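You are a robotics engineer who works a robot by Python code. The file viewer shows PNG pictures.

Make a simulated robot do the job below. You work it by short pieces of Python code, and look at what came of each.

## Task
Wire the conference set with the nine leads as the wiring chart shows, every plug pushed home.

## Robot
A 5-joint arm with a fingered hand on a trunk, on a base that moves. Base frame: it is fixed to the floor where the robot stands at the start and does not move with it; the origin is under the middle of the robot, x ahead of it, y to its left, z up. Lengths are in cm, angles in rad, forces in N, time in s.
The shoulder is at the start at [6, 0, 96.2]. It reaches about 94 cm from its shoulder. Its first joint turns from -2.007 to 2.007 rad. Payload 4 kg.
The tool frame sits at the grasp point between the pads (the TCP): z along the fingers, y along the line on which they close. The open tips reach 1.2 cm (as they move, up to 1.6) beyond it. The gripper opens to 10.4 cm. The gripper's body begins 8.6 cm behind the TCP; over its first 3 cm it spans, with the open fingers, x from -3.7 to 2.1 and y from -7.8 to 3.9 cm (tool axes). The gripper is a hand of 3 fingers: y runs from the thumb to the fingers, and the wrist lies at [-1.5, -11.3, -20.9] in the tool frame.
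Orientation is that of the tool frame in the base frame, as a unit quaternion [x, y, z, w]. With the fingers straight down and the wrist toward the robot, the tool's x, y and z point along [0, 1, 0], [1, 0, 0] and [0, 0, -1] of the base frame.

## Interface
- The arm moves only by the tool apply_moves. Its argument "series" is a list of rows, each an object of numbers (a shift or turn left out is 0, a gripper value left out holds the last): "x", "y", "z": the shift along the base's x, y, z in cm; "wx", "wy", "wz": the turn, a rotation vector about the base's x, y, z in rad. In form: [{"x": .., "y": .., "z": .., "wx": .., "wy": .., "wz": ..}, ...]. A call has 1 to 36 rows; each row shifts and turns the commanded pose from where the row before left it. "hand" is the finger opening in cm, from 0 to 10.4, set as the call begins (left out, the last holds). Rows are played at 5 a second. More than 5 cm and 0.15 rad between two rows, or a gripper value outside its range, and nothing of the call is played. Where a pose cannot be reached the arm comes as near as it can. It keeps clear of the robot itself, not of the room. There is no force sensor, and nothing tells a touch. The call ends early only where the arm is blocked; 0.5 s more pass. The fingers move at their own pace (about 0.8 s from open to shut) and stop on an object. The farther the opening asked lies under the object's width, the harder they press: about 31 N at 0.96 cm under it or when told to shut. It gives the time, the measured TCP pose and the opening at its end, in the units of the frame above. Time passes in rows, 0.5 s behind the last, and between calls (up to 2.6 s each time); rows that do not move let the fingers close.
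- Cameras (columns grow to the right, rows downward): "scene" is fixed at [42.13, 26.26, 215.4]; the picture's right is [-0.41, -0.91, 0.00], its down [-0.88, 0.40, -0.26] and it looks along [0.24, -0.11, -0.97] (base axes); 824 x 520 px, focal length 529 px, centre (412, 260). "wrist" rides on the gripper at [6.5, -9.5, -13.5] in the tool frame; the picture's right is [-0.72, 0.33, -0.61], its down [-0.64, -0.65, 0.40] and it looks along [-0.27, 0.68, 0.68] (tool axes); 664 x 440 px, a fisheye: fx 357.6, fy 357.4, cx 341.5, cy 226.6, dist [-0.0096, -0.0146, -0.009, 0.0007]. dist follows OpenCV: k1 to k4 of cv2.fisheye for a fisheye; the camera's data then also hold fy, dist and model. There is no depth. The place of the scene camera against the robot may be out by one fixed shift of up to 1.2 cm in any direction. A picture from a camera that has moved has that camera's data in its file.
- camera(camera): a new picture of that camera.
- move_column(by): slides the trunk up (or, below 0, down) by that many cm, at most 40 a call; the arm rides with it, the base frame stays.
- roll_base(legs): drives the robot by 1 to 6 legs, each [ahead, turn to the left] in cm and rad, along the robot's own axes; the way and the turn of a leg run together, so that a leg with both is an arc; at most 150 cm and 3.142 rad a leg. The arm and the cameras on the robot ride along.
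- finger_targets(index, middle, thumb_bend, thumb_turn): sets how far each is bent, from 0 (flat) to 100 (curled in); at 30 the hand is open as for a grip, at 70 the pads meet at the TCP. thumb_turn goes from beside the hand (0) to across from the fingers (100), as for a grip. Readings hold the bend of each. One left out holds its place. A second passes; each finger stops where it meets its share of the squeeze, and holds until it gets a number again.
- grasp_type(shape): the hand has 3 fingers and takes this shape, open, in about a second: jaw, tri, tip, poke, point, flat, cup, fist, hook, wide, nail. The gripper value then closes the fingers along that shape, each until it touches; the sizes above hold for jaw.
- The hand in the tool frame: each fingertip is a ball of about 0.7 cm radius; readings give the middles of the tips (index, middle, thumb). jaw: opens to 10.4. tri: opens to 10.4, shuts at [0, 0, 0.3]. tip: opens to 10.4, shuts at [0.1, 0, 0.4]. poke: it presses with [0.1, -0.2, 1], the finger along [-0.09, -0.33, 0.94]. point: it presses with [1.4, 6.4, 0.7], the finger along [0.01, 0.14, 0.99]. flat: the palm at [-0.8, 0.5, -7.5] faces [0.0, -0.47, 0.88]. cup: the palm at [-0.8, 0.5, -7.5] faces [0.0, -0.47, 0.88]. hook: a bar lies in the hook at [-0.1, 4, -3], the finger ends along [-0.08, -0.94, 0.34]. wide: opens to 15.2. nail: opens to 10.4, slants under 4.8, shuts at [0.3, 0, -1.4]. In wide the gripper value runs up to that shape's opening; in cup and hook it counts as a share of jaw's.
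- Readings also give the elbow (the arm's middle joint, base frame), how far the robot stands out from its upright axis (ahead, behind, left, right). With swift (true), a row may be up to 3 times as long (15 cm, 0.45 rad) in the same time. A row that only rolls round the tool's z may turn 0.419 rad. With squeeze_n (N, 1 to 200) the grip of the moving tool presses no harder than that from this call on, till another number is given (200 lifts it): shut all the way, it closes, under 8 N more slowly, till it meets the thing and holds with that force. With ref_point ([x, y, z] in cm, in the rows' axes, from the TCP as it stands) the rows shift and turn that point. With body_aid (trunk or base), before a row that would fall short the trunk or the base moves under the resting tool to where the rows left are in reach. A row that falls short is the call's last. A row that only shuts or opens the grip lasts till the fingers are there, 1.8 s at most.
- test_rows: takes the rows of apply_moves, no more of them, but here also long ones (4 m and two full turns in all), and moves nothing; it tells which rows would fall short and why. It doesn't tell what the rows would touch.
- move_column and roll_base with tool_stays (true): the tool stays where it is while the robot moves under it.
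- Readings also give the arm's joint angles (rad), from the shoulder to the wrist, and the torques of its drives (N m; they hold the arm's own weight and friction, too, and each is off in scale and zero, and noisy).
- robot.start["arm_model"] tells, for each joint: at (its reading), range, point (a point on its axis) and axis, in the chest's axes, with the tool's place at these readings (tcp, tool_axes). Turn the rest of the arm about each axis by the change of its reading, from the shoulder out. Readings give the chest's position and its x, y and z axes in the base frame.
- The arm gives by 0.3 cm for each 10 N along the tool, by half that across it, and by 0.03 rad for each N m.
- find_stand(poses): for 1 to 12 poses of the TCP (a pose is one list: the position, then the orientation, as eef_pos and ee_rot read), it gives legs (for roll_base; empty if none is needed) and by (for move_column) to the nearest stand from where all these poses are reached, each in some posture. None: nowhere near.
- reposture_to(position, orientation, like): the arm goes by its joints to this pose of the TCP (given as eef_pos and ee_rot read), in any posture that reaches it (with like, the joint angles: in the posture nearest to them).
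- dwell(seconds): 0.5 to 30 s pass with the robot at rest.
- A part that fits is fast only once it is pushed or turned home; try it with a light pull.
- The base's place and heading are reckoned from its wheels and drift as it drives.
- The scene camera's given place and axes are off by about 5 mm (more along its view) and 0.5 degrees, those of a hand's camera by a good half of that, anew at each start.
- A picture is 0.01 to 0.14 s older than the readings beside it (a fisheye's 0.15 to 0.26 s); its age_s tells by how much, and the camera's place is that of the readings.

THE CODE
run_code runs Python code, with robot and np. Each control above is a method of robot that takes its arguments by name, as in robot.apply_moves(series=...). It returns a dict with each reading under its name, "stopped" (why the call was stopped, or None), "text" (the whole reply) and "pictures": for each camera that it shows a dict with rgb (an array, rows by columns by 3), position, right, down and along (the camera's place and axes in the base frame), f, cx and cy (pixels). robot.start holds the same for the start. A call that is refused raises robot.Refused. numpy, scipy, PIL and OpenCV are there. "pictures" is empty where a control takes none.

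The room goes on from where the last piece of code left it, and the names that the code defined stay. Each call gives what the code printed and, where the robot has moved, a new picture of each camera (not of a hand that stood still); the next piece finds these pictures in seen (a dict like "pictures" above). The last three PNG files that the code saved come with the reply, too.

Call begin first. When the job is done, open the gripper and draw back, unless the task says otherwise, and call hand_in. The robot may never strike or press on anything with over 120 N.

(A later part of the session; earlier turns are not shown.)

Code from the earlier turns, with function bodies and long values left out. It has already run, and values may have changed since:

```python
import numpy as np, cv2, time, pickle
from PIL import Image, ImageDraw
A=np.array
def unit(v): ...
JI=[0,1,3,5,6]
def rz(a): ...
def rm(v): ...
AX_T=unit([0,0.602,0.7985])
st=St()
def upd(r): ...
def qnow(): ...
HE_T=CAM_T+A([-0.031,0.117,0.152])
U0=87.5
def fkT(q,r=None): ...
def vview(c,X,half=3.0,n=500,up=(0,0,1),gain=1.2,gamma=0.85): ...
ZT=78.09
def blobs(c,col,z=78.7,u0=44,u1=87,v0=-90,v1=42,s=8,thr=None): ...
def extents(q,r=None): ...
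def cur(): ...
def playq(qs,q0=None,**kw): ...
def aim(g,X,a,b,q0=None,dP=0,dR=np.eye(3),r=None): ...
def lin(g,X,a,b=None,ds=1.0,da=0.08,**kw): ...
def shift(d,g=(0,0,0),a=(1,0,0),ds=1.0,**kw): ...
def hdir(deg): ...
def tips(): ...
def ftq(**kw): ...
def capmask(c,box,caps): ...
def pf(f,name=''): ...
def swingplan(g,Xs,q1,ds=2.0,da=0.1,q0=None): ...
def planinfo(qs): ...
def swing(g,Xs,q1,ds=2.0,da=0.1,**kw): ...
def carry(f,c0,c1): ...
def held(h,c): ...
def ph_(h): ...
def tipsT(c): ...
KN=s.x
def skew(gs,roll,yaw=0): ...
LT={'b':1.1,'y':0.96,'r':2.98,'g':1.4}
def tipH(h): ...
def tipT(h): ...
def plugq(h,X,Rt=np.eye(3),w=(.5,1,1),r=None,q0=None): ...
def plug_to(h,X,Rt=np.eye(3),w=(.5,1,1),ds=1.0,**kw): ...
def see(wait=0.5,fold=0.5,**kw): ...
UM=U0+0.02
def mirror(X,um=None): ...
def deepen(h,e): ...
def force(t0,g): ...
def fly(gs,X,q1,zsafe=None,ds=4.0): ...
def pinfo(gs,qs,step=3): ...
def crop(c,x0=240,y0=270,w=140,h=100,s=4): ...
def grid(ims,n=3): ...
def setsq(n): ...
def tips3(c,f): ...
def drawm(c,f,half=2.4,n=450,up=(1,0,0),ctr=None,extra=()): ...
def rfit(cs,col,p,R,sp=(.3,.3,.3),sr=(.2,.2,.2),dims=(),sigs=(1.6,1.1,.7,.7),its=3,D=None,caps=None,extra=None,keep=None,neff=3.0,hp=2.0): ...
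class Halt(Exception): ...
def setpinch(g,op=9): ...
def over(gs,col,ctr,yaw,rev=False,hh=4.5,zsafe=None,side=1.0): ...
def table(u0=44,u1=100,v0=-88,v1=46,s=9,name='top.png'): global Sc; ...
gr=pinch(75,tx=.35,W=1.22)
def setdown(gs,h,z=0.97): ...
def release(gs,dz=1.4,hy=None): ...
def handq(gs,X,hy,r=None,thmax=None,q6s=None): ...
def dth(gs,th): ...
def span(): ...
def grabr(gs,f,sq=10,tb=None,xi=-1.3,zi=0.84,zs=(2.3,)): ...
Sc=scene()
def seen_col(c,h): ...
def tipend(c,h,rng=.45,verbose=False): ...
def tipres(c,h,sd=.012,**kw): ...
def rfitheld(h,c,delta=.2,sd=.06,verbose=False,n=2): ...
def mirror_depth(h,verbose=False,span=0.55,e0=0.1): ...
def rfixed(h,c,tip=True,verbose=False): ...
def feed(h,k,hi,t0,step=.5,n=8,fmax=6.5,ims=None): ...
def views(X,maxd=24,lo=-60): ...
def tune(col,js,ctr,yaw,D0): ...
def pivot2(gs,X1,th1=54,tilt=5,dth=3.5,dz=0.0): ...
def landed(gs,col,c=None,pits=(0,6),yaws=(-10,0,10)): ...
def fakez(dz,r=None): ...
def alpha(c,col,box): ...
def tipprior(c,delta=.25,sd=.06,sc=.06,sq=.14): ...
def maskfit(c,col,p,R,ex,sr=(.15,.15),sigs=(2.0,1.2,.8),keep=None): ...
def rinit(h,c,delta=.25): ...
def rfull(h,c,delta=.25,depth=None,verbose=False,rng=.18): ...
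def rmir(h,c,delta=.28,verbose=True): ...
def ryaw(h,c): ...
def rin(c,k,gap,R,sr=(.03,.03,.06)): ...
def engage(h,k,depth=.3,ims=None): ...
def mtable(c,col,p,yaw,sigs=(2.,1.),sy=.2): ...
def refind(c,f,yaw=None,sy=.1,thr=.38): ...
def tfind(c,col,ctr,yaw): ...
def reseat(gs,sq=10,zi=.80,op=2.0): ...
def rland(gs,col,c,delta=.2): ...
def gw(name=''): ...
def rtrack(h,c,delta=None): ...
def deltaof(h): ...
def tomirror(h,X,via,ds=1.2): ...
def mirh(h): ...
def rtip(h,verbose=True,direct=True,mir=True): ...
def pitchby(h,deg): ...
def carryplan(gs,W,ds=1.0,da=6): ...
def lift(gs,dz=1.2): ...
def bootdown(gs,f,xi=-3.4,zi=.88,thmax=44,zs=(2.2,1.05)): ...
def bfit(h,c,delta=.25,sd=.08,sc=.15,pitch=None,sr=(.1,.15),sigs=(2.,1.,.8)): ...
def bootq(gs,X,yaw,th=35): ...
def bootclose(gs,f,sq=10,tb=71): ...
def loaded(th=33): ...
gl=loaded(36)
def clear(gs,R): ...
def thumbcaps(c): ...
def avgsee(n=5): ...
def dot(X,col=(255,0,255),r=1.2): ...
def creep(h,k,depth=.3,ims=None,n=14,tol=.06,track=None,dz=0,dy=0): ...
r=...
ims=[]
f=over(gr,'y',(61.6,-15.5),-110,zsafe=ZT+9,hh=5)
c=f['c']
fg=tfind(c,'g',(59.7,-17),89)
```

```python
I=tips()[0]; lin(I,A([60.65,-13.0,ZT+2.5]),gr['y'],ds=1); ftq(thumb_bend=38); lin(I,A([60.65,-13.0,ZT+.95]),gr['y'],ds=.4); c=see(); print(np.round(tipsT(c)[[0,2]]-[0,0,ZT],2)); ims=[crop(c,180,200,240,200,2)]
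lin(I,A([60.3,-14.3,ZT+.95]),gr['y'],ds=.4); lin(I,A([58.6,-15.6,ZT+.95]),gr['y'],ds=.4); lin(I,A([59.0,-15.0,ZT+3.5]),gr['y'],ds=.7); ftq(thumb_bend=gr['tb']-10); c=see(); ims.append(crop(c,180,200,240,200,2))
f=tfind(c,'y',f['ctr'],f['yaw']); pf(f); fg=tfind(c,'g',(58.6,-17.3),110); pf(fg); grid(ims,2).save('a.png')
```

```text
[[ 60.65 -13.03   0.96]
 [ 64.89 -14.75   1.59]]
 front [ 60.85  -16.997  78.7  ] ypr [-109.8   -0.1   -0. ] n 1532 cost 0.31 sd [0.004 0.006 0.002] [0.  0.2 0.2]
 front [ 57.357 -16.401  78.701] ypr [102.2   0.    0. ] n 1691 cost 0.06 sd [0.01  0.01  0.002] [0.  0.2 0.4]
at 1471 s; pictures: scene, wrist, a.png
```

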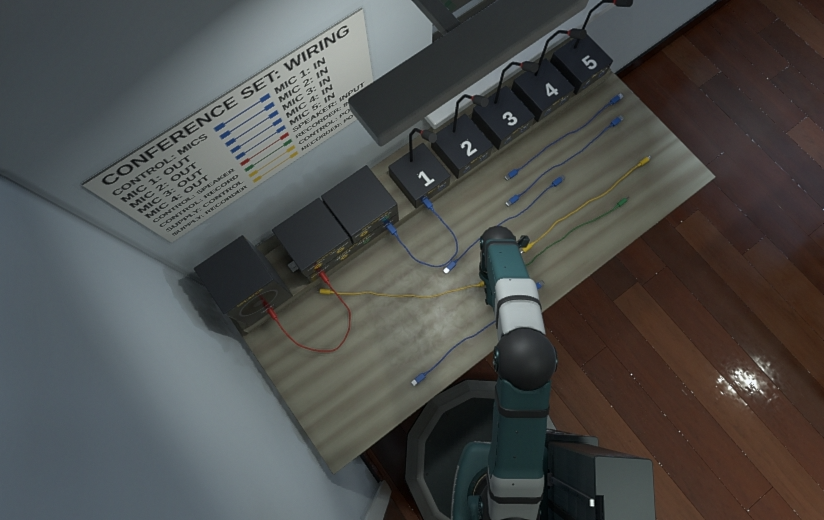

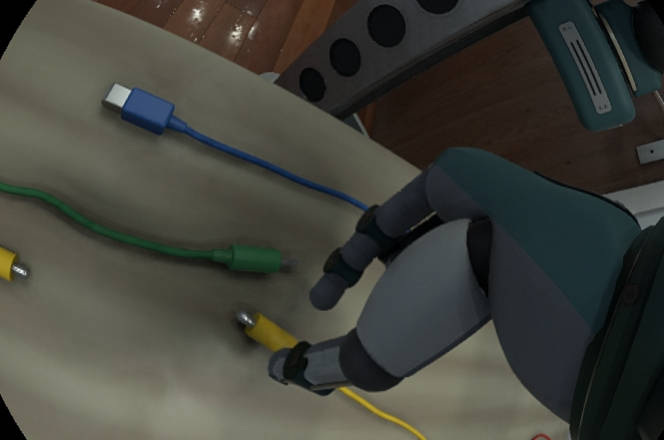

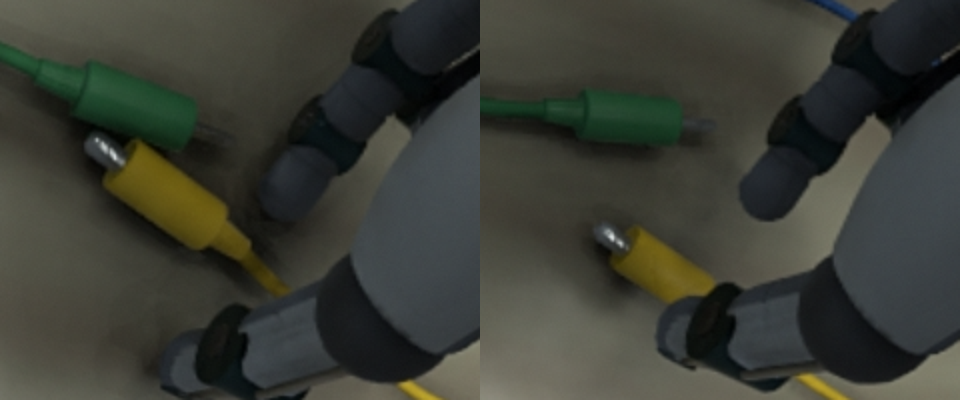

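```python
h=grabr(gl,f,xi=-1.4,zi=.86); gw(); t0=tq()
for j in range(3):
    shift([0,0,-.12],g=gl['g'],a=gl['y']); c=see(); F=force(t0,gl['g']); gw('%s F %s'%(np.round(tipsT(c)[[0,2],2]-ZT,2),np.round(F,1)))
    if F[2]<-4 or tipsT(c)[2,2]-ZT<.76: break
c=lift(gl,1.6); ftq(thumb_bend=gr['tb']+14); c=see(); gw('again')
if span()<1.8: raise Halt('lost')
X=A([66.7,-32.2,ZT+2.3]); q1,e=aim(gr['g'],X,dth(gr,-10),hdir(-100),qnow()); swing(gr['g'],[A([63,-17.5,ZT+2.5]),A([65.5,-22,ZT+2.4]),X],q1,ds=1.3); gw()
z=clear(gr,cur()[1]); print(setdown(gr,h,z=z+.12)); release(gr); shift([-2,2,6],g=gr['g'],a=gr['y'],ds=2)
table(50,95,-40,35,14); B=blobs(Sc,'y',u0=50,u1=88,v0=-10,v1=35); print(B)
```

```text
down: yaw -110.0 mismatch 0.0 lean -4.5 I,T [[-1.45, -1.33, 0.36], [-1.22, 2.37, 1.12]] cost 0.28
  index height 0.90 F [-0.4  0.3  0.7] [ 0.53 -0.4  -0.28]
  closed: heights [0.93 0.99] span 2.36 F [-1.6  0.6 -2.5]
  held: tip [ 2.901 -1.711 -0.201] axis [ 0.986 -0.156 -0.052] theta -8.0 side 14.4 ypr [-107.7    3.    -0.1] cost 0.33 I,M,T [[-1.66, -1.19, -0.18], [-2.76, -2.59, 5.14], [-1.65, 1.17, -0.11]]
 width 0.7 bend [74.0, 100.0, 68.0, 100.0] [ 0.49 -0.15 -0.35] [ 0.2  -2.34  0.48] span 2.36
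[0.84 0.92] F [ 0.5 -0.6 -0.9] width 0.68 bend [74.0, 100.0, 68.0, 100.0] [ 0.62 -0.15 -0.32] [ 0.21 -2.29  0.48] span 2.32
[0.89 0.91] F [ 0.8 -0.6 -2.7] width 0.68 bend [74.0, 100.0, 68.0, 100.0] [ 0.5  -0.29 -0.33] [ 0.21 -2.29  0.48] span 2.18
[0.88 0.9 ] F [ 1.3 -0.4 -4.4] width 0.68 bend [75.0, 100.0, 68.0, 100.0] [ 0.5  -0.29 -0.33] [ 0.21 -2.29  0.48] span 2.18
lifted width 0.63 bend [74.0, 100.0, 68.0, 100.0] [ 0.58 -0.09 -0.23] [ 0.15 -2.13  0.47] span 2.20
again width 0.67 bend [73.0, 100.0, 69.0, 100.0] [ 0.6   0.04 -0.03] [ 0.13 -2.08  0.52] span 2.24
 width 0.65 bend [73.0, 100.0, 69.0, 100.0] [ 0.6   0.04 -0.03] [ 0.23 -1.89  0.44] span 2.02
[-0.906 -0.441 -4.273]
[(array([77.086,  7.706]), np.float64(59.329593874965965), 2.0625)]
at 1496 s; pictures: scene, wrist, top.png
```

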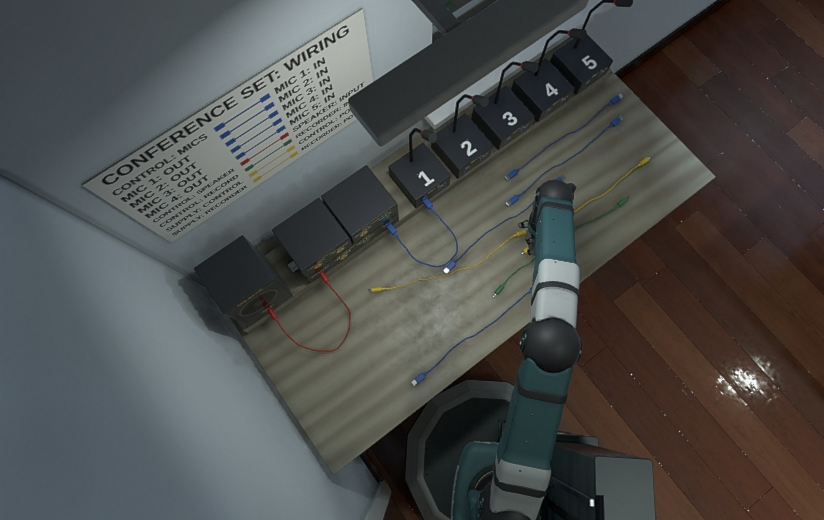

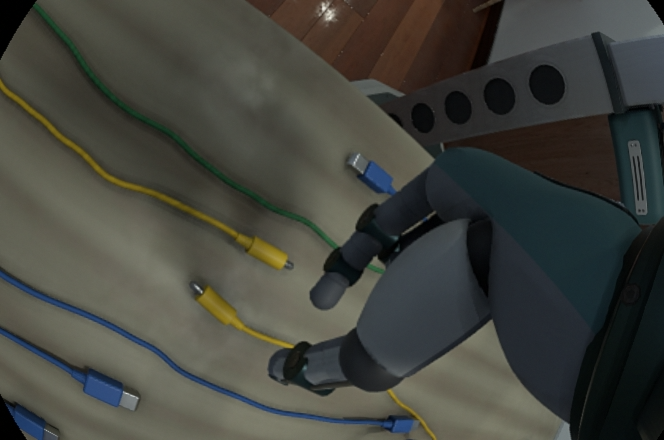

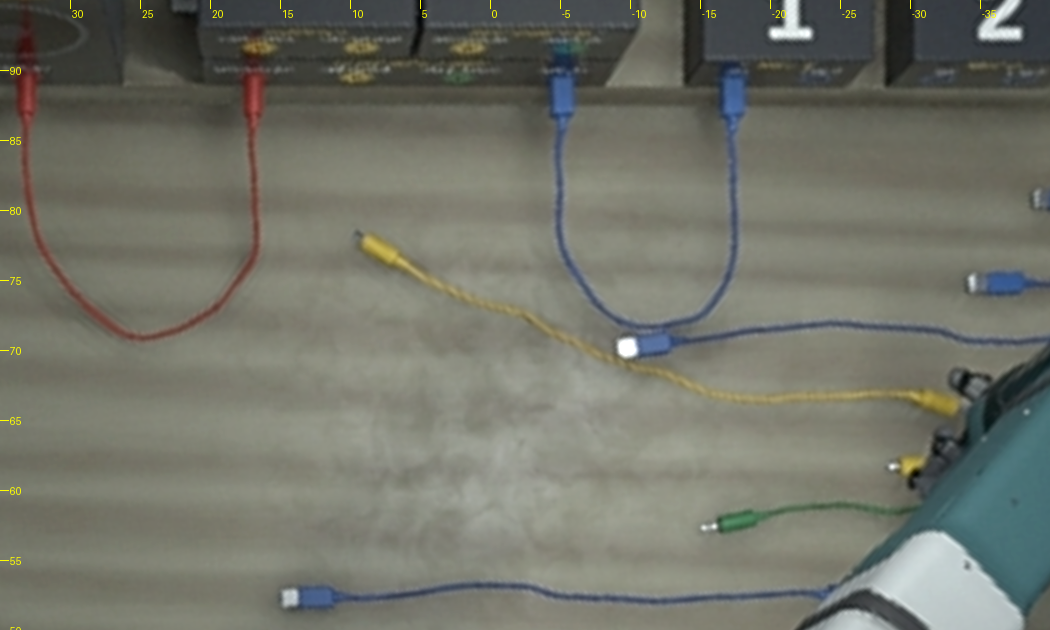

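```python
code='''
def nailg(th=40):
    y=A([0,1.,0]); z0=unit(AX_T-y*(AX_T@y)); x0=np.cross(y,z0); t=np.radians(th); d=x0*np.cos(t)+z0*np.sin(t)
    return skew(dict(d=d,y=y,z=np.cross(d,y),g=A([.33,0,-1.42]),tx=.35,nail=1),0)
gn=nailg(45)
def hand(w,n=2,**kw): return upd(robot.apply_moves(series=[dict(x=0)]*n,hand=w,**kw))
'''
open('lib81.py','w').write(code); exec(code)
setsq(200); upd(robot.grasp_type(shape='nail')); hand(2.4,3); print(tips())
X=np.r_[B[0][0],ZT+4]; q1,e,th,y2=handq(gn,X,B[0][1]); print(q1[JI],e,th,y2,extents(q1)); fly(gn,X,q1,ZT+10); c=see(); f=tfind(c,'y',B[0][0],B[0][1]); pf(f); ims=[drawm(c,f,half=3.5)]
X=f['p']+f['R'][:,0]*-1.35; X[2]=ZT+1.8; q1,e,th,y2=handq(gn,X,f['yaw']); swing(gn['g'],[X],q1); c=see(); f=refind(c,f); print(th,tips3(c,f)); ims.append(drawm(c,f,half=3.5)); grid(ims,2).save('a.png')
```

```text
[[ 0.32  1.9  -1.41]
 [-0.92 -0.41 -4.77]
 [ 0.19 -2.02 -1.51]]
[ 1.04   0.658  2.04  -0.256  0.462] 0.0004918619677196645 16.68129476495468 59.329593874965965 (np.float64(79.16047703198754), np.float64(81.19480236919475), np.float64(17.040376946276112))
 front [77.873  8.969 78.701] ypr [57.9 -0.2 -0. ] n 1134 cost 0.39 sd [0.007 0.008 0.002] [0.  0.2 0.5]
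18.077672073500118 [[-1.35, -1.84, 1.2], [-3.54, 0.5, 4.0], [-1.41, 2.08, 1.28]]
at 1511 s; pictures: scene, wrist, a.png
```

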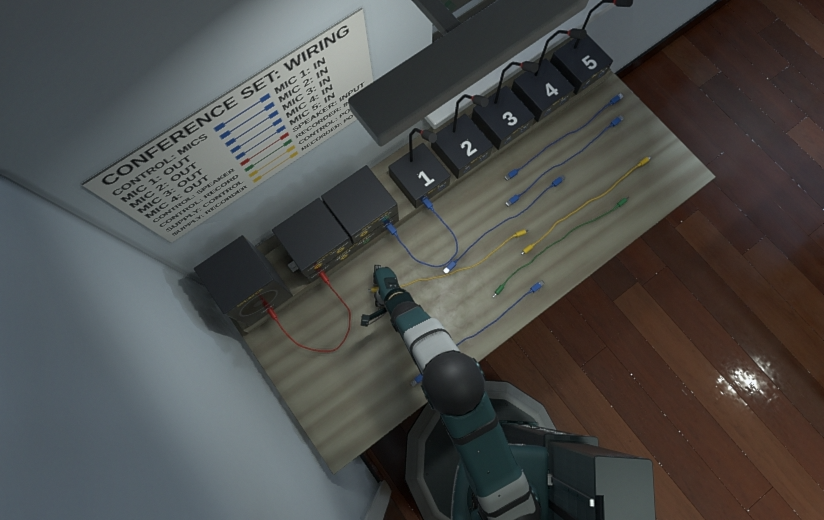

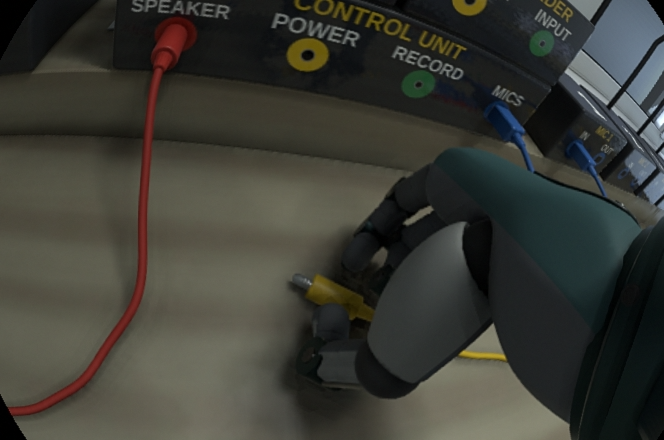

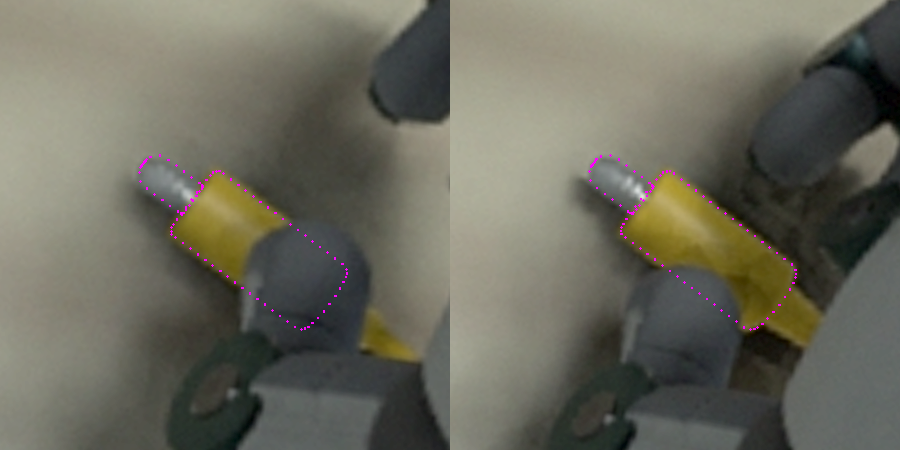

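```python
T=A(tips3(c,f)); d=-f['R'][:,1]*(T[0,1]+T[2,1])/2; shift(d+[0,0,-.6],g=gn['g'],a=gn['y'],ds=.3); c=see(); t0=tq(); print(np.round(tipsT(c)[[0,2],2]-ZT,2))
for j in range(6):
    shift([0,0,-.13],g=gn['g'],a=gn['y']); c=see(); F=force(t0,gn['g']); gw('%s F %s'%(np.round(tipsT(c)[[0,2],2]-ZT,2),np.round(F,1)))
    if F[2]<-1.5: break
f=refind(c,f); print(tips3(c,f)); crop(c,270,220,150,180,5).save('a.png')
```

```text
[1.16 1.24]
[1.06 1.14] F [-0.1  0.   0.3] width 2.31 bend [71.0, 93.0, 50.0, 100.0] [ 0.32  1.9  -1.41] [ 0.19 -2.02 -1.51] span 3.92
[0.95 1.03] F [-0.2 -0.   0.4] width 2.31 bend [71.0, 93.0, 50.0, 100.0] [ 0.32  1.9  -1.41] [ 0.19 -2.02 -1.51] span 3.92
[0.85 0.92] F [-0.2 -0.1  0.2] width 2.31 bend [71.0, 93.0, 50.0, 100.0] [ 0.32  1.9  -1.41] [ 0.19 -2.02 -1.51] span 3.92
[0.81 0.89] F [ 0.8 -0.  -2.2] width 2.39 bend [71.0, 93.0, 50.0, 100.0] [ 0.32  1.9  -1.41] [ 0.19 -2.02 -1.51] span 3.92
[[-1.36, -1.99, 0.19], [-3.55, 0.35, 2.99], [-1.41, 1.93, 0.27]]
at 1517 s; pictures: scene, wrist, a.png
```

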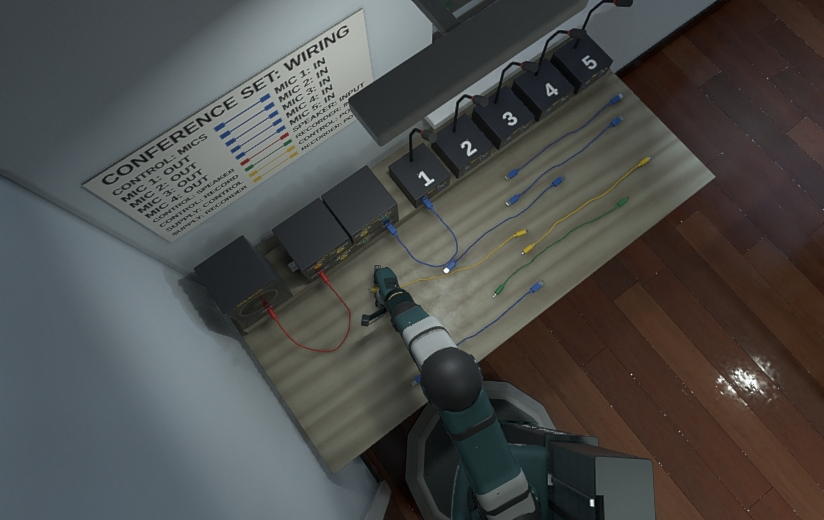

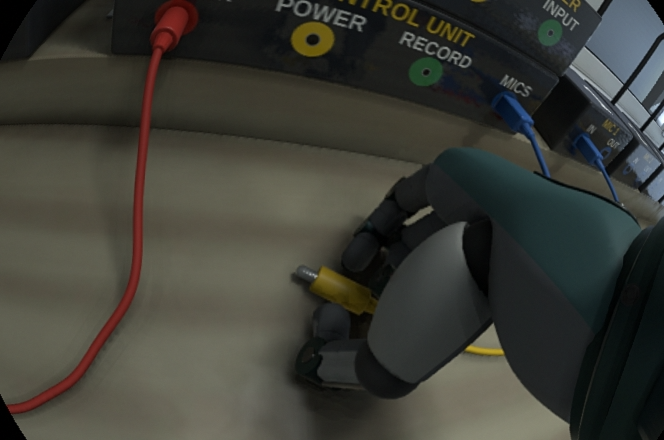

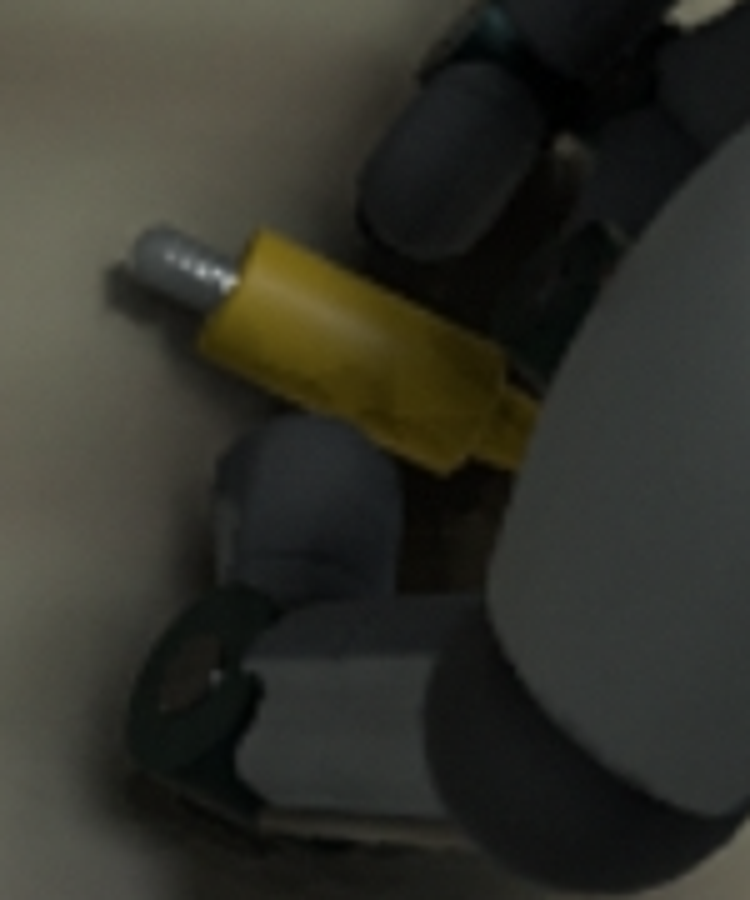

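```python
ims=[]
def shot(name):
    c=see(); gw('%s %s F %s'%(name,np.round(tipsT(c)[[0,2],2]-ZT,2),np.round(force(t0,gn['g']),1))); ims.append(crop(c,280,230,130,140,3)); return c
hand(0,6,squeeze_n=5); c=shot('shut')
shift([0,0,1.6],g=gn['g'],a=gn['y'],ds=.8); c=shot('lifted')
for s_ in (8,11,14):
    if st.r['grip_width']<.4: break
    hand(0,4,squeeze_n=s_); c=shot('sq %d'%s_)
grid(ims,5).save('a.png')
```

```text
shut [0.65 0.89] F [ 0.6  0.7 -1.9] width 0.79 bend [75.0, 99.0, 50.0, 100.0] [ 0.31  1.04 -1.31] [ 0.2  -1.29 -1.59] span 2.35
lifted [2.11 2.36] F [ 0.9 -0.  -0.7] width 0.71 bend [74.0, 97.0, 50.0, 100.0] [ 0.3   1.02 -1.24] [ 0.23 -1.38 -1.52] span 2.42
sq 8 [2.27 2.36] F [ 0.7 -0.1 -0.4] width 0.76 bend [75.0, 97.0, 50.0, 100.0] [ 0.4   0.96 -1.39] [ 0.23 -1.38 -1.52] span 2.35
sq 11 [2.29 2.37] F [ 0.6 -0.1 -0.4] width 0.78 bend [75.0, 99.0, 50.0, 100.0] [ 0.28  0.95 -1.45] [ 0.21 -1.32 -1.54] span 2.27
sq 14 [2.31 2.38] F [ 0.9 -0.2 -0.6] width 0.72 bend [75.0, 100.0, 50.0, 100.0] [ 0.38  1.   -1.43] [ 0.21 -1.32 -1.54] span 2.33
at 1525 s; pictures: scene, wrist, a.png
```

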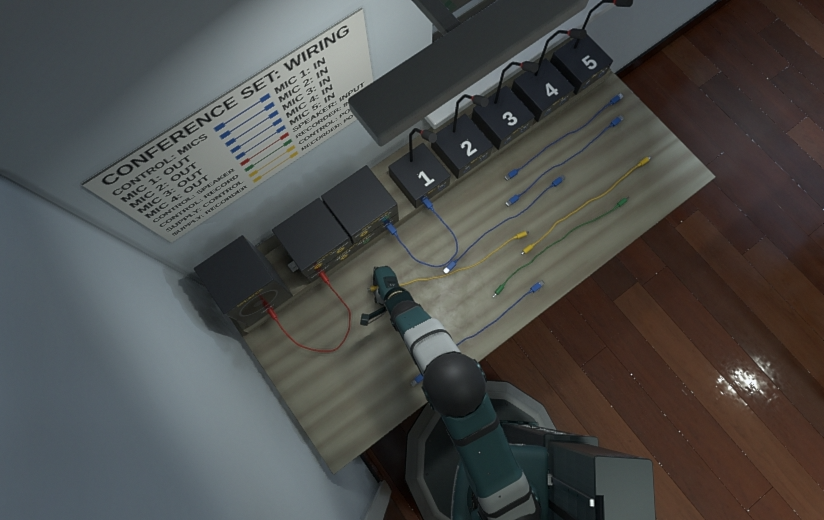

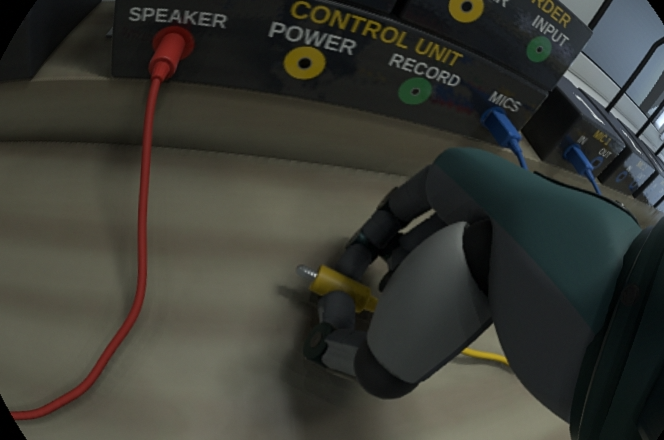

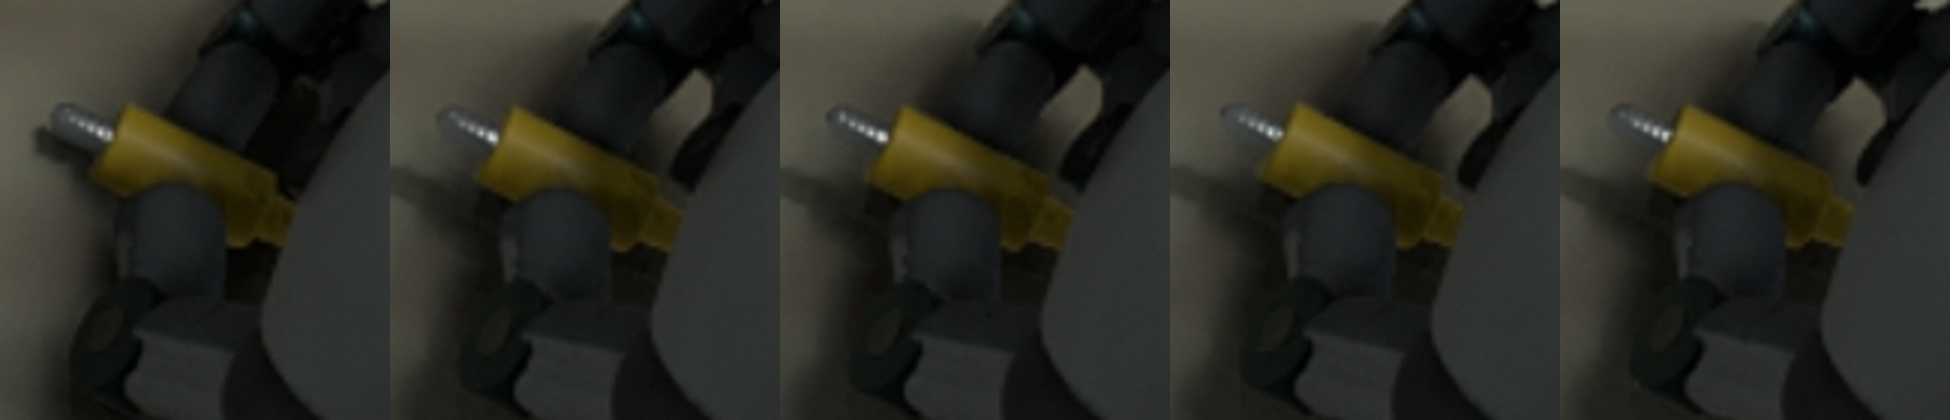

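```python
ims=[]
for s_ in (18,22,26,30):
    hand(0,5,squeeze_n=s_); c=shot('sq %d'%s_)
    if st.r['grip_width']<.5 or abs(tips()[0,0]-tips()[2,0])>.6: break
grid(ims,4).save('a.png')
```

```text
sq 18 [2.25 2.3 ] F [ 0.6 -0.  -0.5] width 0.71 bend [75.0, 100.0, 50.0, 100.0] [ 0.41  0.93 -1.36] [ 0.28 -1.31 -1.44] span 2.25
sq 22 [2.22 2.43] F [ 1.  -0.2 -0.7] width 0.7 bend [75.0, 100.0, 50.0, 100.0] [ 0.35  0.87 -1.34] [ 0.17 -1.21 -1.6 ] span 2.10
sq 26 [2.38 2.38] F [ 0.6 -0.1 -0.4] width 0.68 bend [75.0, 100.0, 50.0, 100.0] [ 0.52  0.87 -1.45] [ 0.33 -1.32 -1.49] span 2.20
sq 30 [2.31 2.36] F [ 0.8 -0.1 -0.5] width 0.59 bend [75.0, 100.0, 50.0, 100.0] [ 0.26  0.96 -1.46] [ 0.17 -1.3  -1.53] span 2.26
at 1531 s; pictures: scene, wrist, a.png
```

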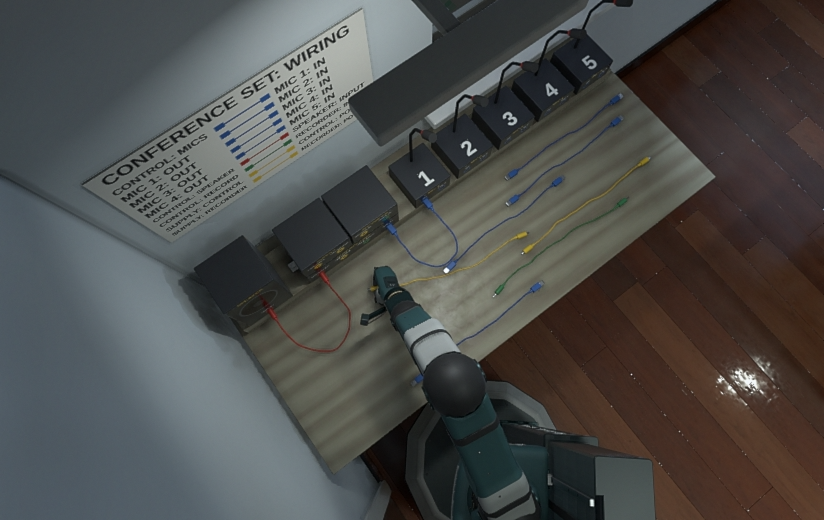

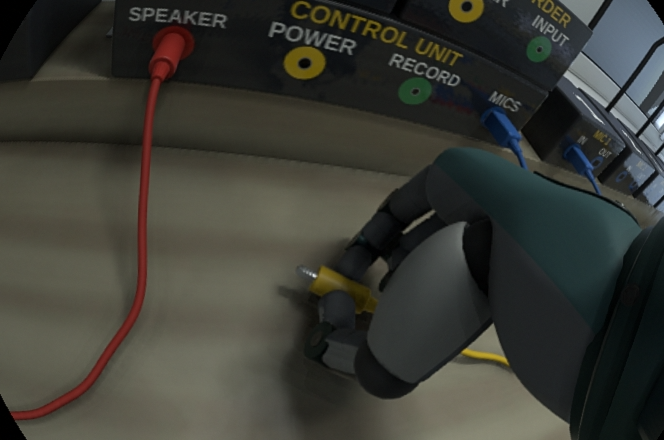

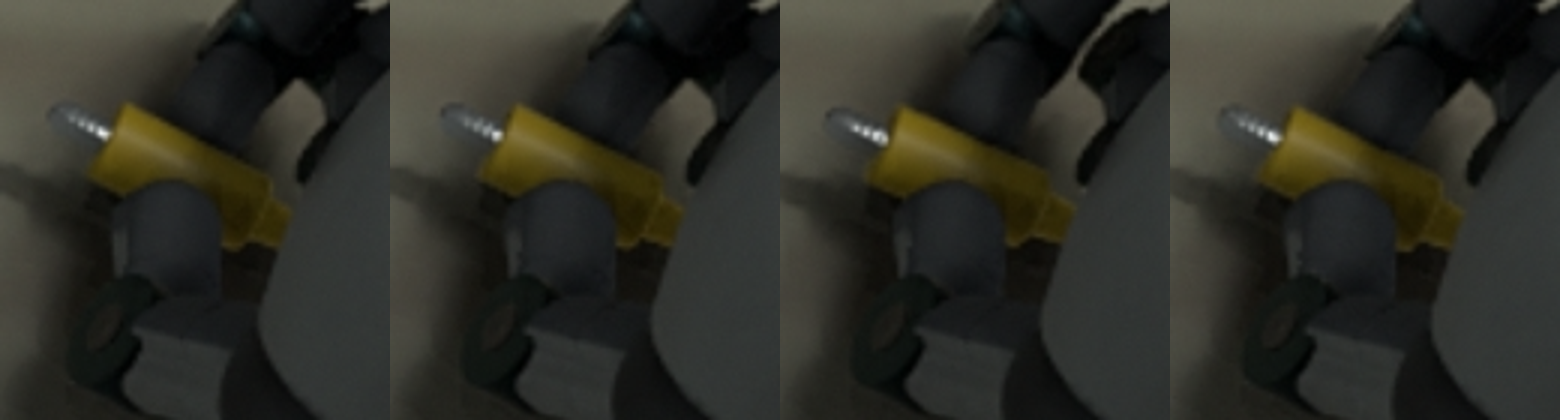

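```python
code='''
if '_clear1' not in globals(): _clear1=clear
def clear(gs,R):
    if not gs.get('nail'): return _clear1(gs,R)
    return max(r-(R@(p-gs['g']))[2] for p,r in ((A([.33,1.1,-1.4]),.92),(A([.25,-1.25,-1.5]),.92),(A([.3,2.6,-1.9]),.95),(A([.2,-3.0,-2.0]),1.1),(KN,.97)))
def thumbcaps(c):
    if c['r'].get('shape')!='nail': return _thumbcaps2(c)
    P,R=c['P'],c['R']; T=A(c['r']['fingertips'],float); W=lambda p:P+R@A(p,float)
    return [(W(T[2]+[0,-.05,0]),W(T[2]+[0,-1.7,-.5]),.85),(W([-1.2,-2.6,-5]),W([-1.2,-2.2,-8]),1.75)]
'''
if '_thumbcaps2' not in globals(): _thumbcaps2=thumbcaps
open('lib82.py','w').write(code); exec(code)
hand(0,4,squeeze_n=5); c=shot('sq 5')
G=cur()[0]+cur()[1]@gn['g']; shift([0,0,ZT+1.1-G[2]],g=gn['g'],a=gn['y'],ds=.4); c=see(); t0=tq()
qs=pivot2(gn,G[:2]+[1.0,1.0],th1=50,tilt=0,dth=2.5); pinfo(gn,qs,4); ims=[]
for q_ in (qs[:len(qs)*2//3],qs[len(qs)*2//3:]):
    playq(q_); c=shot('lean')
shift([0,0,.6],g=gn['g'],a=gn['y'],ds=.3); hand(0,5,squeeze_n=22); c=shot('tight')
box=(280,230,130,140); M=capmask(c,box,thumbcaps(c)); I=c['rgb'][230:370,280:410].copy(); I[M]=I[M]//2+A([0,60,0],np.uint8); ims.append(Image.fromarray(I).resize((390,420)))
grid(ims,4).save('a.png')
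```

```text
sq 5 [2.16 2.36] F [ 0.3 -0.  -0.2] width 0.67 bend [74.0, 97.0, 50.0, 100.0] [ 0.24  0.98 -1.31] [ 0.17 -1.3  -1.53] span 2.29
  th 20.6 tilt -0.1 yaw 55.2 knuckle z 2.04 [ 1.037  0.745  2.033 -0.362  0.562]
  th 30.4 tilt -0.0 yaw 46.6 knuckle z 1.64 [ 1.034  0.776  2.074 -0.52   0.773]
  th 40.2 tilt 0.0 yaw 40.2 knuckle z 1.35 [ 1.029  0.822  2.106 -0.701  0.952]
  th 50.0 tilt 0.0 yaw 35.7 knuckle z 1.04 [ 1.023  0.886  2.12  -0.896  1.103]
  th 50.0 tilt 0.0 yaw 35.7 knuckle z 1.04 [ 1.023  0.886  2.12  -0.896  1.103]
lean [0.89 0.98] F [-1.8 -0.1 -0.5] width 0.64 bend [74.0, 97.0, 50.0, 100.0] [ 0.34  0.99 -1.29] [ 0.17 -1.3  -1.53] span 2.31
lean [0.87 0.85] F [-4.   1.7 -1.2] width 0.62 bend [75.0, 99.0, 50.0, 100.0] [ 0.34  0.95 -1.42] [ 0.27 -1.36 -1.47] span 2.31
tight [1.37 1.34] F [-3.3  0.3  1.3] width 0.5 bend [75.0, 100.0, 50.0, 100.0] [ 0.46  0.84 -1.29] [ 0.27 -1.36 -1.47] span 2.22
at 1541 s; pictures: scene, wrist, a.png
```

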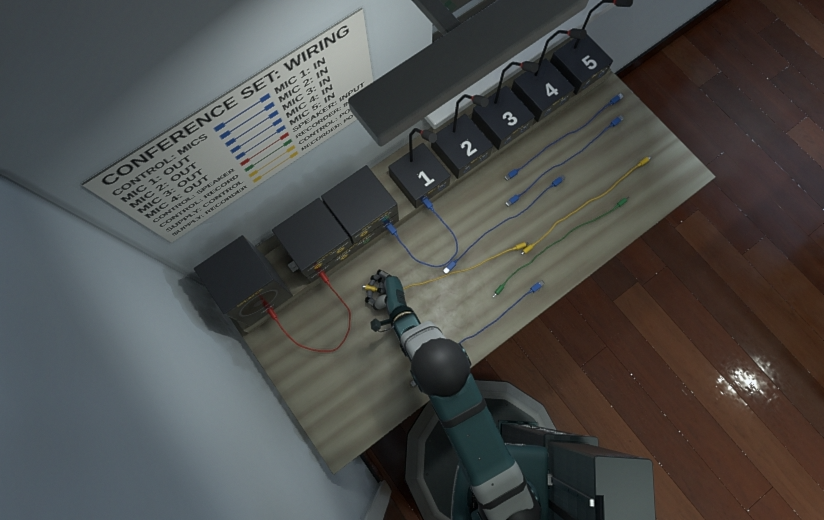

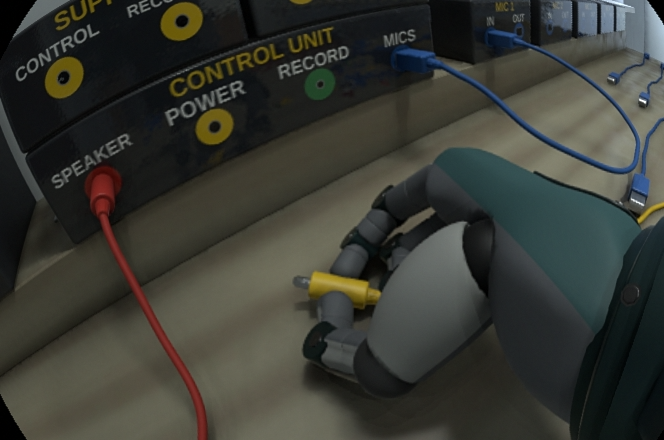

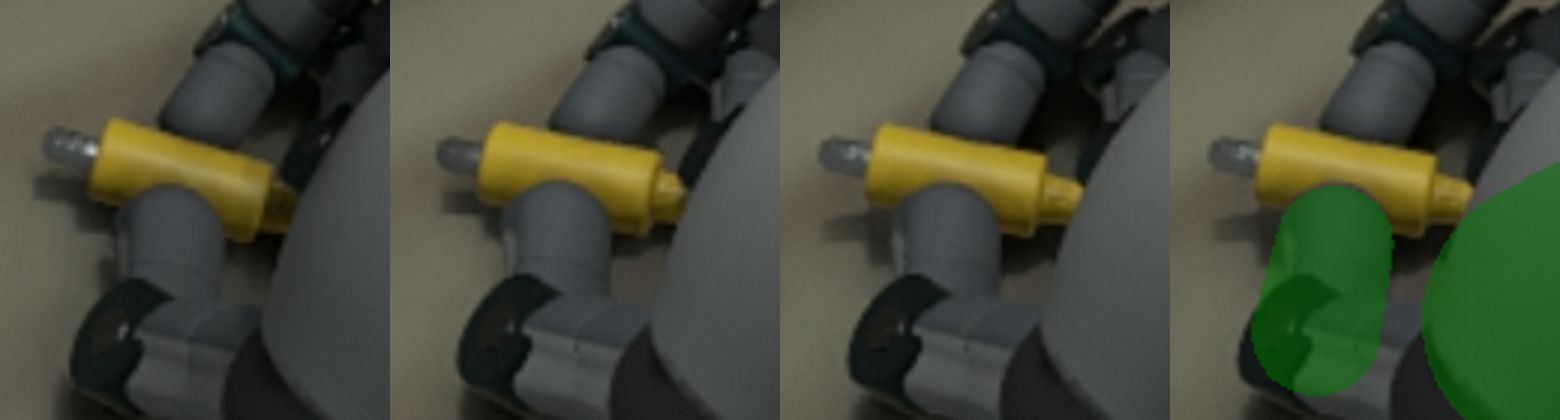

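```python
code='''
def thumbcaps(c):
    if c['r'].get('shape')!='nail': return _thumbcaps2(c)
    P,R=c['P'],c['R']; T=A(c['r']['fingertips'],float); W=lambda p:P+R@A(p,float)
    return [(W(T[2]+[0,.05,0]),W(T[2]+[0,-1.7,-.5]),.88),(W([-1.2,-2.2,-5]),W([-1.2,-1.6,-8]),1.8)]
def nprior(c,sc=.08,sd=.3,sq=.15): return tipprior(c,.25,sd=sd,sc=sc,sq=sq)
def nfit(h,c,first=False,depth=None,sr=(.1,.1)):
    """round plug in the nail pinch"""
    col=h['col']; p,R=carry(h,h['c'],c); ex=tp=nprior(c,sc=.08 if depth is None else .5)
    if depth is not None:
        w=unit(p-c['position']); d0=(p-R[:,0]*0-c['position'])@w; ex=lambda p_,R_:tp(p_,R_)+[((p_-c['position'])@w-d0)/depth]
    if first: g=maskfit(c,col,p,R,ex,sr=(.2,.2),sigs=(3.,1.6,.8)); p,R=g['p'],g['R']
    g=held(rfit([c],col,p,R,sr=(.05,*sr),sigs=(1.,.7,.7),extra=ex),c); g['tx']=.35; return g
def nland(gs,col,c):
    y=c['R']@gs['y']; yw=np.degrees(np.arctan2(y[1],y[0]))+90; G=tipsT(c)[[0,2]].mean(0)
    g=nfit(dict(col=col,p=G+hdir(yw)*1.4-A([0,0,.15]),R=rz(np.radians(yw))@rm([0,-.08,0]),c=c),c,True); ph_(g); return g
'''
open('lib83.py','w').write(code); exec(code)
ims=[]
for cc in (st.log[-11],st.log[-6],st.log[-3],st.log[-2],c):
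    h=nland(gn,'y',cc); print('delta %.2f'%deltaof(h),cc['r']['grip_width'],'sd',np.round(h['sd'][:3],3),np.round(np.degrees(h['sd'][4:]),1)); tipend(cc,h,.2,True); ims.append(drawm(cc,h,n=380))
grid(ims,5).save('a.png')
```

```text
held: tip [ 2.45  -0.112 -0.564] axis [0.937 0.015 0.349] theta 20.9 side 36.2 ypr [56.8 -2.2 -0.2] cost 0.35 I,M,T [[-1.38, -1.1, 0.06], [-3.85, 0.04, 3.62], [-1.51, 1.17, 0.14]]
delta 0.10 0.78 sd [0.017 0.014 0.03 ] [0.3 0.3]
   tip end +0.021 contrast 24 view angle 88
  held: tip [ 2.431 -0.163 -0.545] axis [0.937 0.018 0.349] theta 21.1 side 36.1 ypr [56.6 -2.2 -0.2] cost 0.50 I,M,T [[-1.38, -1.17, 0.09], [-3.96, -0.04, 3.84], [-1.53, 1.09, 0.14]]
delta 0.12 0.59 sd [0.017 0.014 0.031] [0.3 0.3]
   tip end +0.039 contrast 29 view angle 88
  held: tip [ 2.196 -0.304 -0.023] axis [ 0.843 -0.083  0.532] theta 28.9 side 39.2 ypr [46.4  5.4 -0.6] cost 0.47 I,M,T [[-1.4, -1.1, 0.08], [-4.44, 0.42, 2.9], [-1.48, 1.2, 0.2]]
delta 0.13 0.64 sd [0.02  0.013 0.031] [0.7 0.5]
   tip end -0.008 contrast 42 view angle 81
  held: tip [ 2.009 -0.28   0.202] axis [ 0.725 -0.048  0.687] theta 41.9 side 38.9 ypr [38.5  6.4 -0.2] cost 0.39 I,M,T [[-1.43, -1.12, 0.03], [-5.14, 0.43, 2.41], [-1.41, 1.19, 0.02]]
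delta 0.02 0.62 sd [0.02  0.01  0.024] [0.5 0.4]
   tip end -0.043 contrast 63 view angle 71
  held: tip [ 1.817 -0.052  0.509] axis [0.662 0.021 0.75 ] theta 49.2 side 36.2 ypr [34.5  1.4  0.2] cost 0.61 I,M,T [[-1.28, -0.94, 0.17], [-5.53, -0.03, 2.18], [-1.58, 1.26, 0.15]]
delta 0.16 0.5 sd [0.02  0.008 0.022] [0.4 0.3]
   tip end +0.149 contrast 65 view angle 65
at 1541 s; pictures: a.png
```

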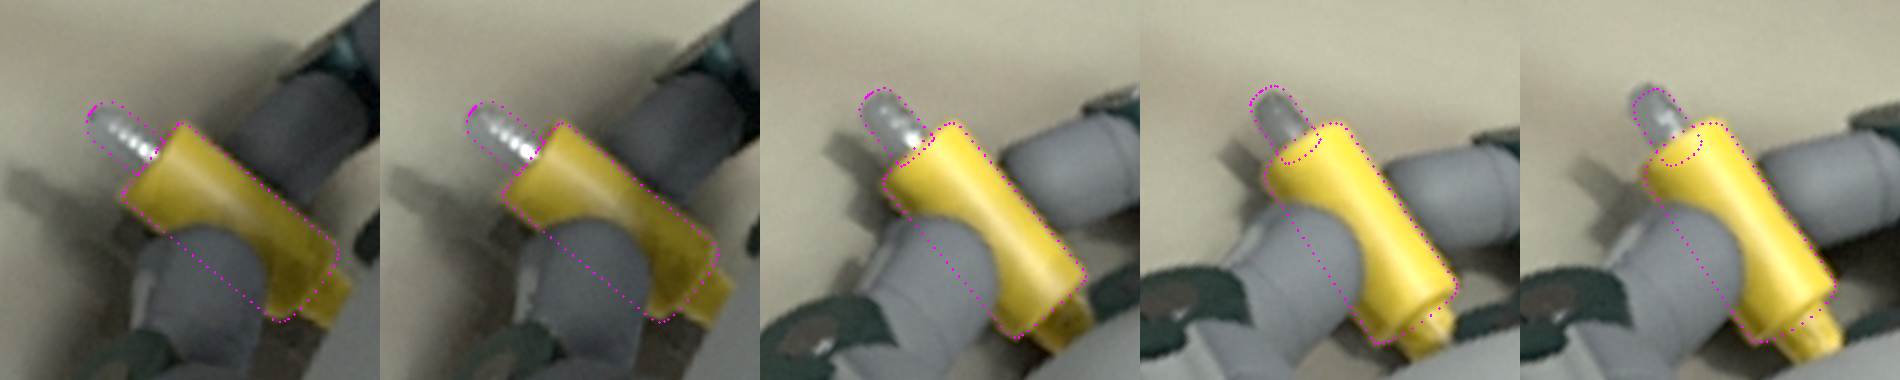

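```python
code='''
def npitch(h,verbose=True,depth=None):
    c=h['c']; g=h
    for _ in range(3):
        e2,con=tipres(c,g,sd=.012,verbose=verbose,rng=.22)
        if con<20: break
        tp=nprior(c,sc=.08 if depth is None else .5); w=unit(g['p']-c['position']); d0=(g['p']-c['position'])@w
        g=held(rfit([c],g['col'],g['p'],g['R'],sr=(.05,.1,.06),sigs=(.7,),extra=lambda p_,R_:tp(p_,R_)+e2(p_,R_)+([((p_-c['position'])@w-d0)/depth] if depth else [])),c)
    g['tx']=.35; return g
def mirrorpose(h,Y,off=.7,pitch=20):
    """tip place that puts the mirrored junction on the panel point Y"""
    Rt=rm([0,-np.radians(pitch),0]); X=A([U0-off,Y[1],Y[2]-1.5]); q=qnow()
    for _ in range(4):
        q,e,yp=plugq(h,X,Rt,q0=q); P,R=fkT(q); o=P+R@HE_T; J=mirror(P+R@h['ph']); Z=o+(J-o)*(UM-o[0])/(J[0]-o[0]); X[1:]+=(Y-Z)[1:]
    return X,Rt,q,e,yp
def mview(g,half=2.2,n=450):
    c=g['c']; gm=mirh(g); I,pr=vview(c,gm['p'],half,n,(0,0,1),2.6,.9); d=ImageDraw.Draw(I); D=g['D']
    if g['col']=='b': pts=[[x,y*w,z*hh] for x,w,hh in((0,D['wb'],D['hb']),(0,D['wt'],D['ht']),(LT['b'],D['wt'],D['ht'])) for t in np.linspace(-1,1,7) for y,z in((t,1),(t,-1),(1,t),(-1,t))]
    else: pts=[[x,r_*np.cos(t),r_*np.sin(t)] for t in np.linspace(0,6.28,20) for x,r_ in((0,.62),(0,D['rp']),(LT[g['col']]-D['rp'],D['rp']))]
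    for x in pts: q=pr(mirror(g['p']+g['R']@A(x))); d.ellipse([q[0]-.7,q[1]-.7,q[0]+.7,q[1]+.7],fill=(255,0,255))
    return I
def tomirror(h,Y,via,pitch=20,off=.7,ds=1.2):
    X,Rt,q1,e,yp=mirrorpose(h,A(Y,float),off,pitch); qs=swingplan(tipH(h),[A(v,float) for v in via]+[X-[1.2,0,0]],q1,ds=ds); print('tip',X,'q',q1[JI],'roll %.0f'%yp[2],planinfo(qs))
    if e>.05: raise Halt('pose')
    playq(qs); c=see(); gw('up'); g=nfit(h,c,True,depth=.03,sr=(.02,.1)); print('   moved in hand',np.round(tipH(g)-tipH(h),2),'cost %.2f'%g['med'])
    if seen_col(c,g)<.5 or span()<1.8: drawm(c,g).save('halt.png'); raise Halt('lost')
    plug_to(g,X,Rt,ds=.4); c=avgsee(3); g=ryaw(g,c)
    for it in range(3):
        e,con=mirror_depth(g,True,span=.5 if it==0 else .3,e0=.1 if it==0 else 0)
        if con<6 or (it and abs(e)<.025): break
        g=ryaw(deepen(g,e),c)
    g['con']=con; ph_(g); print('delta %.2f'%deltaof(g)); return g
'''
open('lib84.py','w').write(code); exec(code)
h=npitch(h); ph_(h); print(deltaof(h)); ims=[drawm(c,h)]; cT=c
X0=tipT(h); h=tomirror(h,[UM,13.4,92.0],[X0+[0,0,3],[83,12,87.5]]); c=h['c']
grid(ims+[drawm(c,h),mview(h)],3).save('a.png')
```

```text
tip end +0.149 contrast 65 view angle 65
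   tip end +0.043 contrast 66 view angle 72
   tip end +0.011 contrast 65 view angle 74
  held: tip [ 2.061 -0.34   0.233] axis [ 0.754 -0.079  0.652] theta 38.3 side 40.2 ypr [40.3  9.1 -0.3] cost 0.45 I,M,T [[-1.34, -1.0, 0.11], [-5.17, 0.31, 2.66], [-1.43, 1.21, 0.11]]
0.11069061823973231
tip [86.8   13.74  90.532] q [ 0.905  0.633  1.986 -0.32   2.075] roll 45 rows 12 zmin 77.3 umax 85.6 vmax 18.8
up width 0.5 bend [75.0, 100.0, 50.0, 100.0] [ 0.5   0.93 -1.27] [ 0.45 -1.4  -1.47] span 2.34
   moved in hand [ 0.19 -0.01 -0.1 ] cost 0.46
   mirror e 0.12 contrast 26 text 4 at z 92.63 [40 30 15 17 23 26 27 27 26 26 22 12  4  0 -1 -2 -1 -1 -1 -1 -1]
   mirror e 0.00 contrast 26 text 5 at z 92.60 [29 16 17 22 26 27 27 26 26 22 13  4  0 -1 -2 -2 -2 -2 -2 -2 -2]
  held: tip [ 2.225 -0.27   0.211] axis [ 0.836 -0.115  0.537] theta 28.7 side 41.4 ypr [-0.3 20.  43.9] cost 0.50 I,M,T [[-1.42, -0.93, 0.33], [-4.84, 0.62, 3.39], [-1.31, 1.41, 0.43]]
delta 0.37
at 1546 s; pictures: scene, wrist, a.png
```

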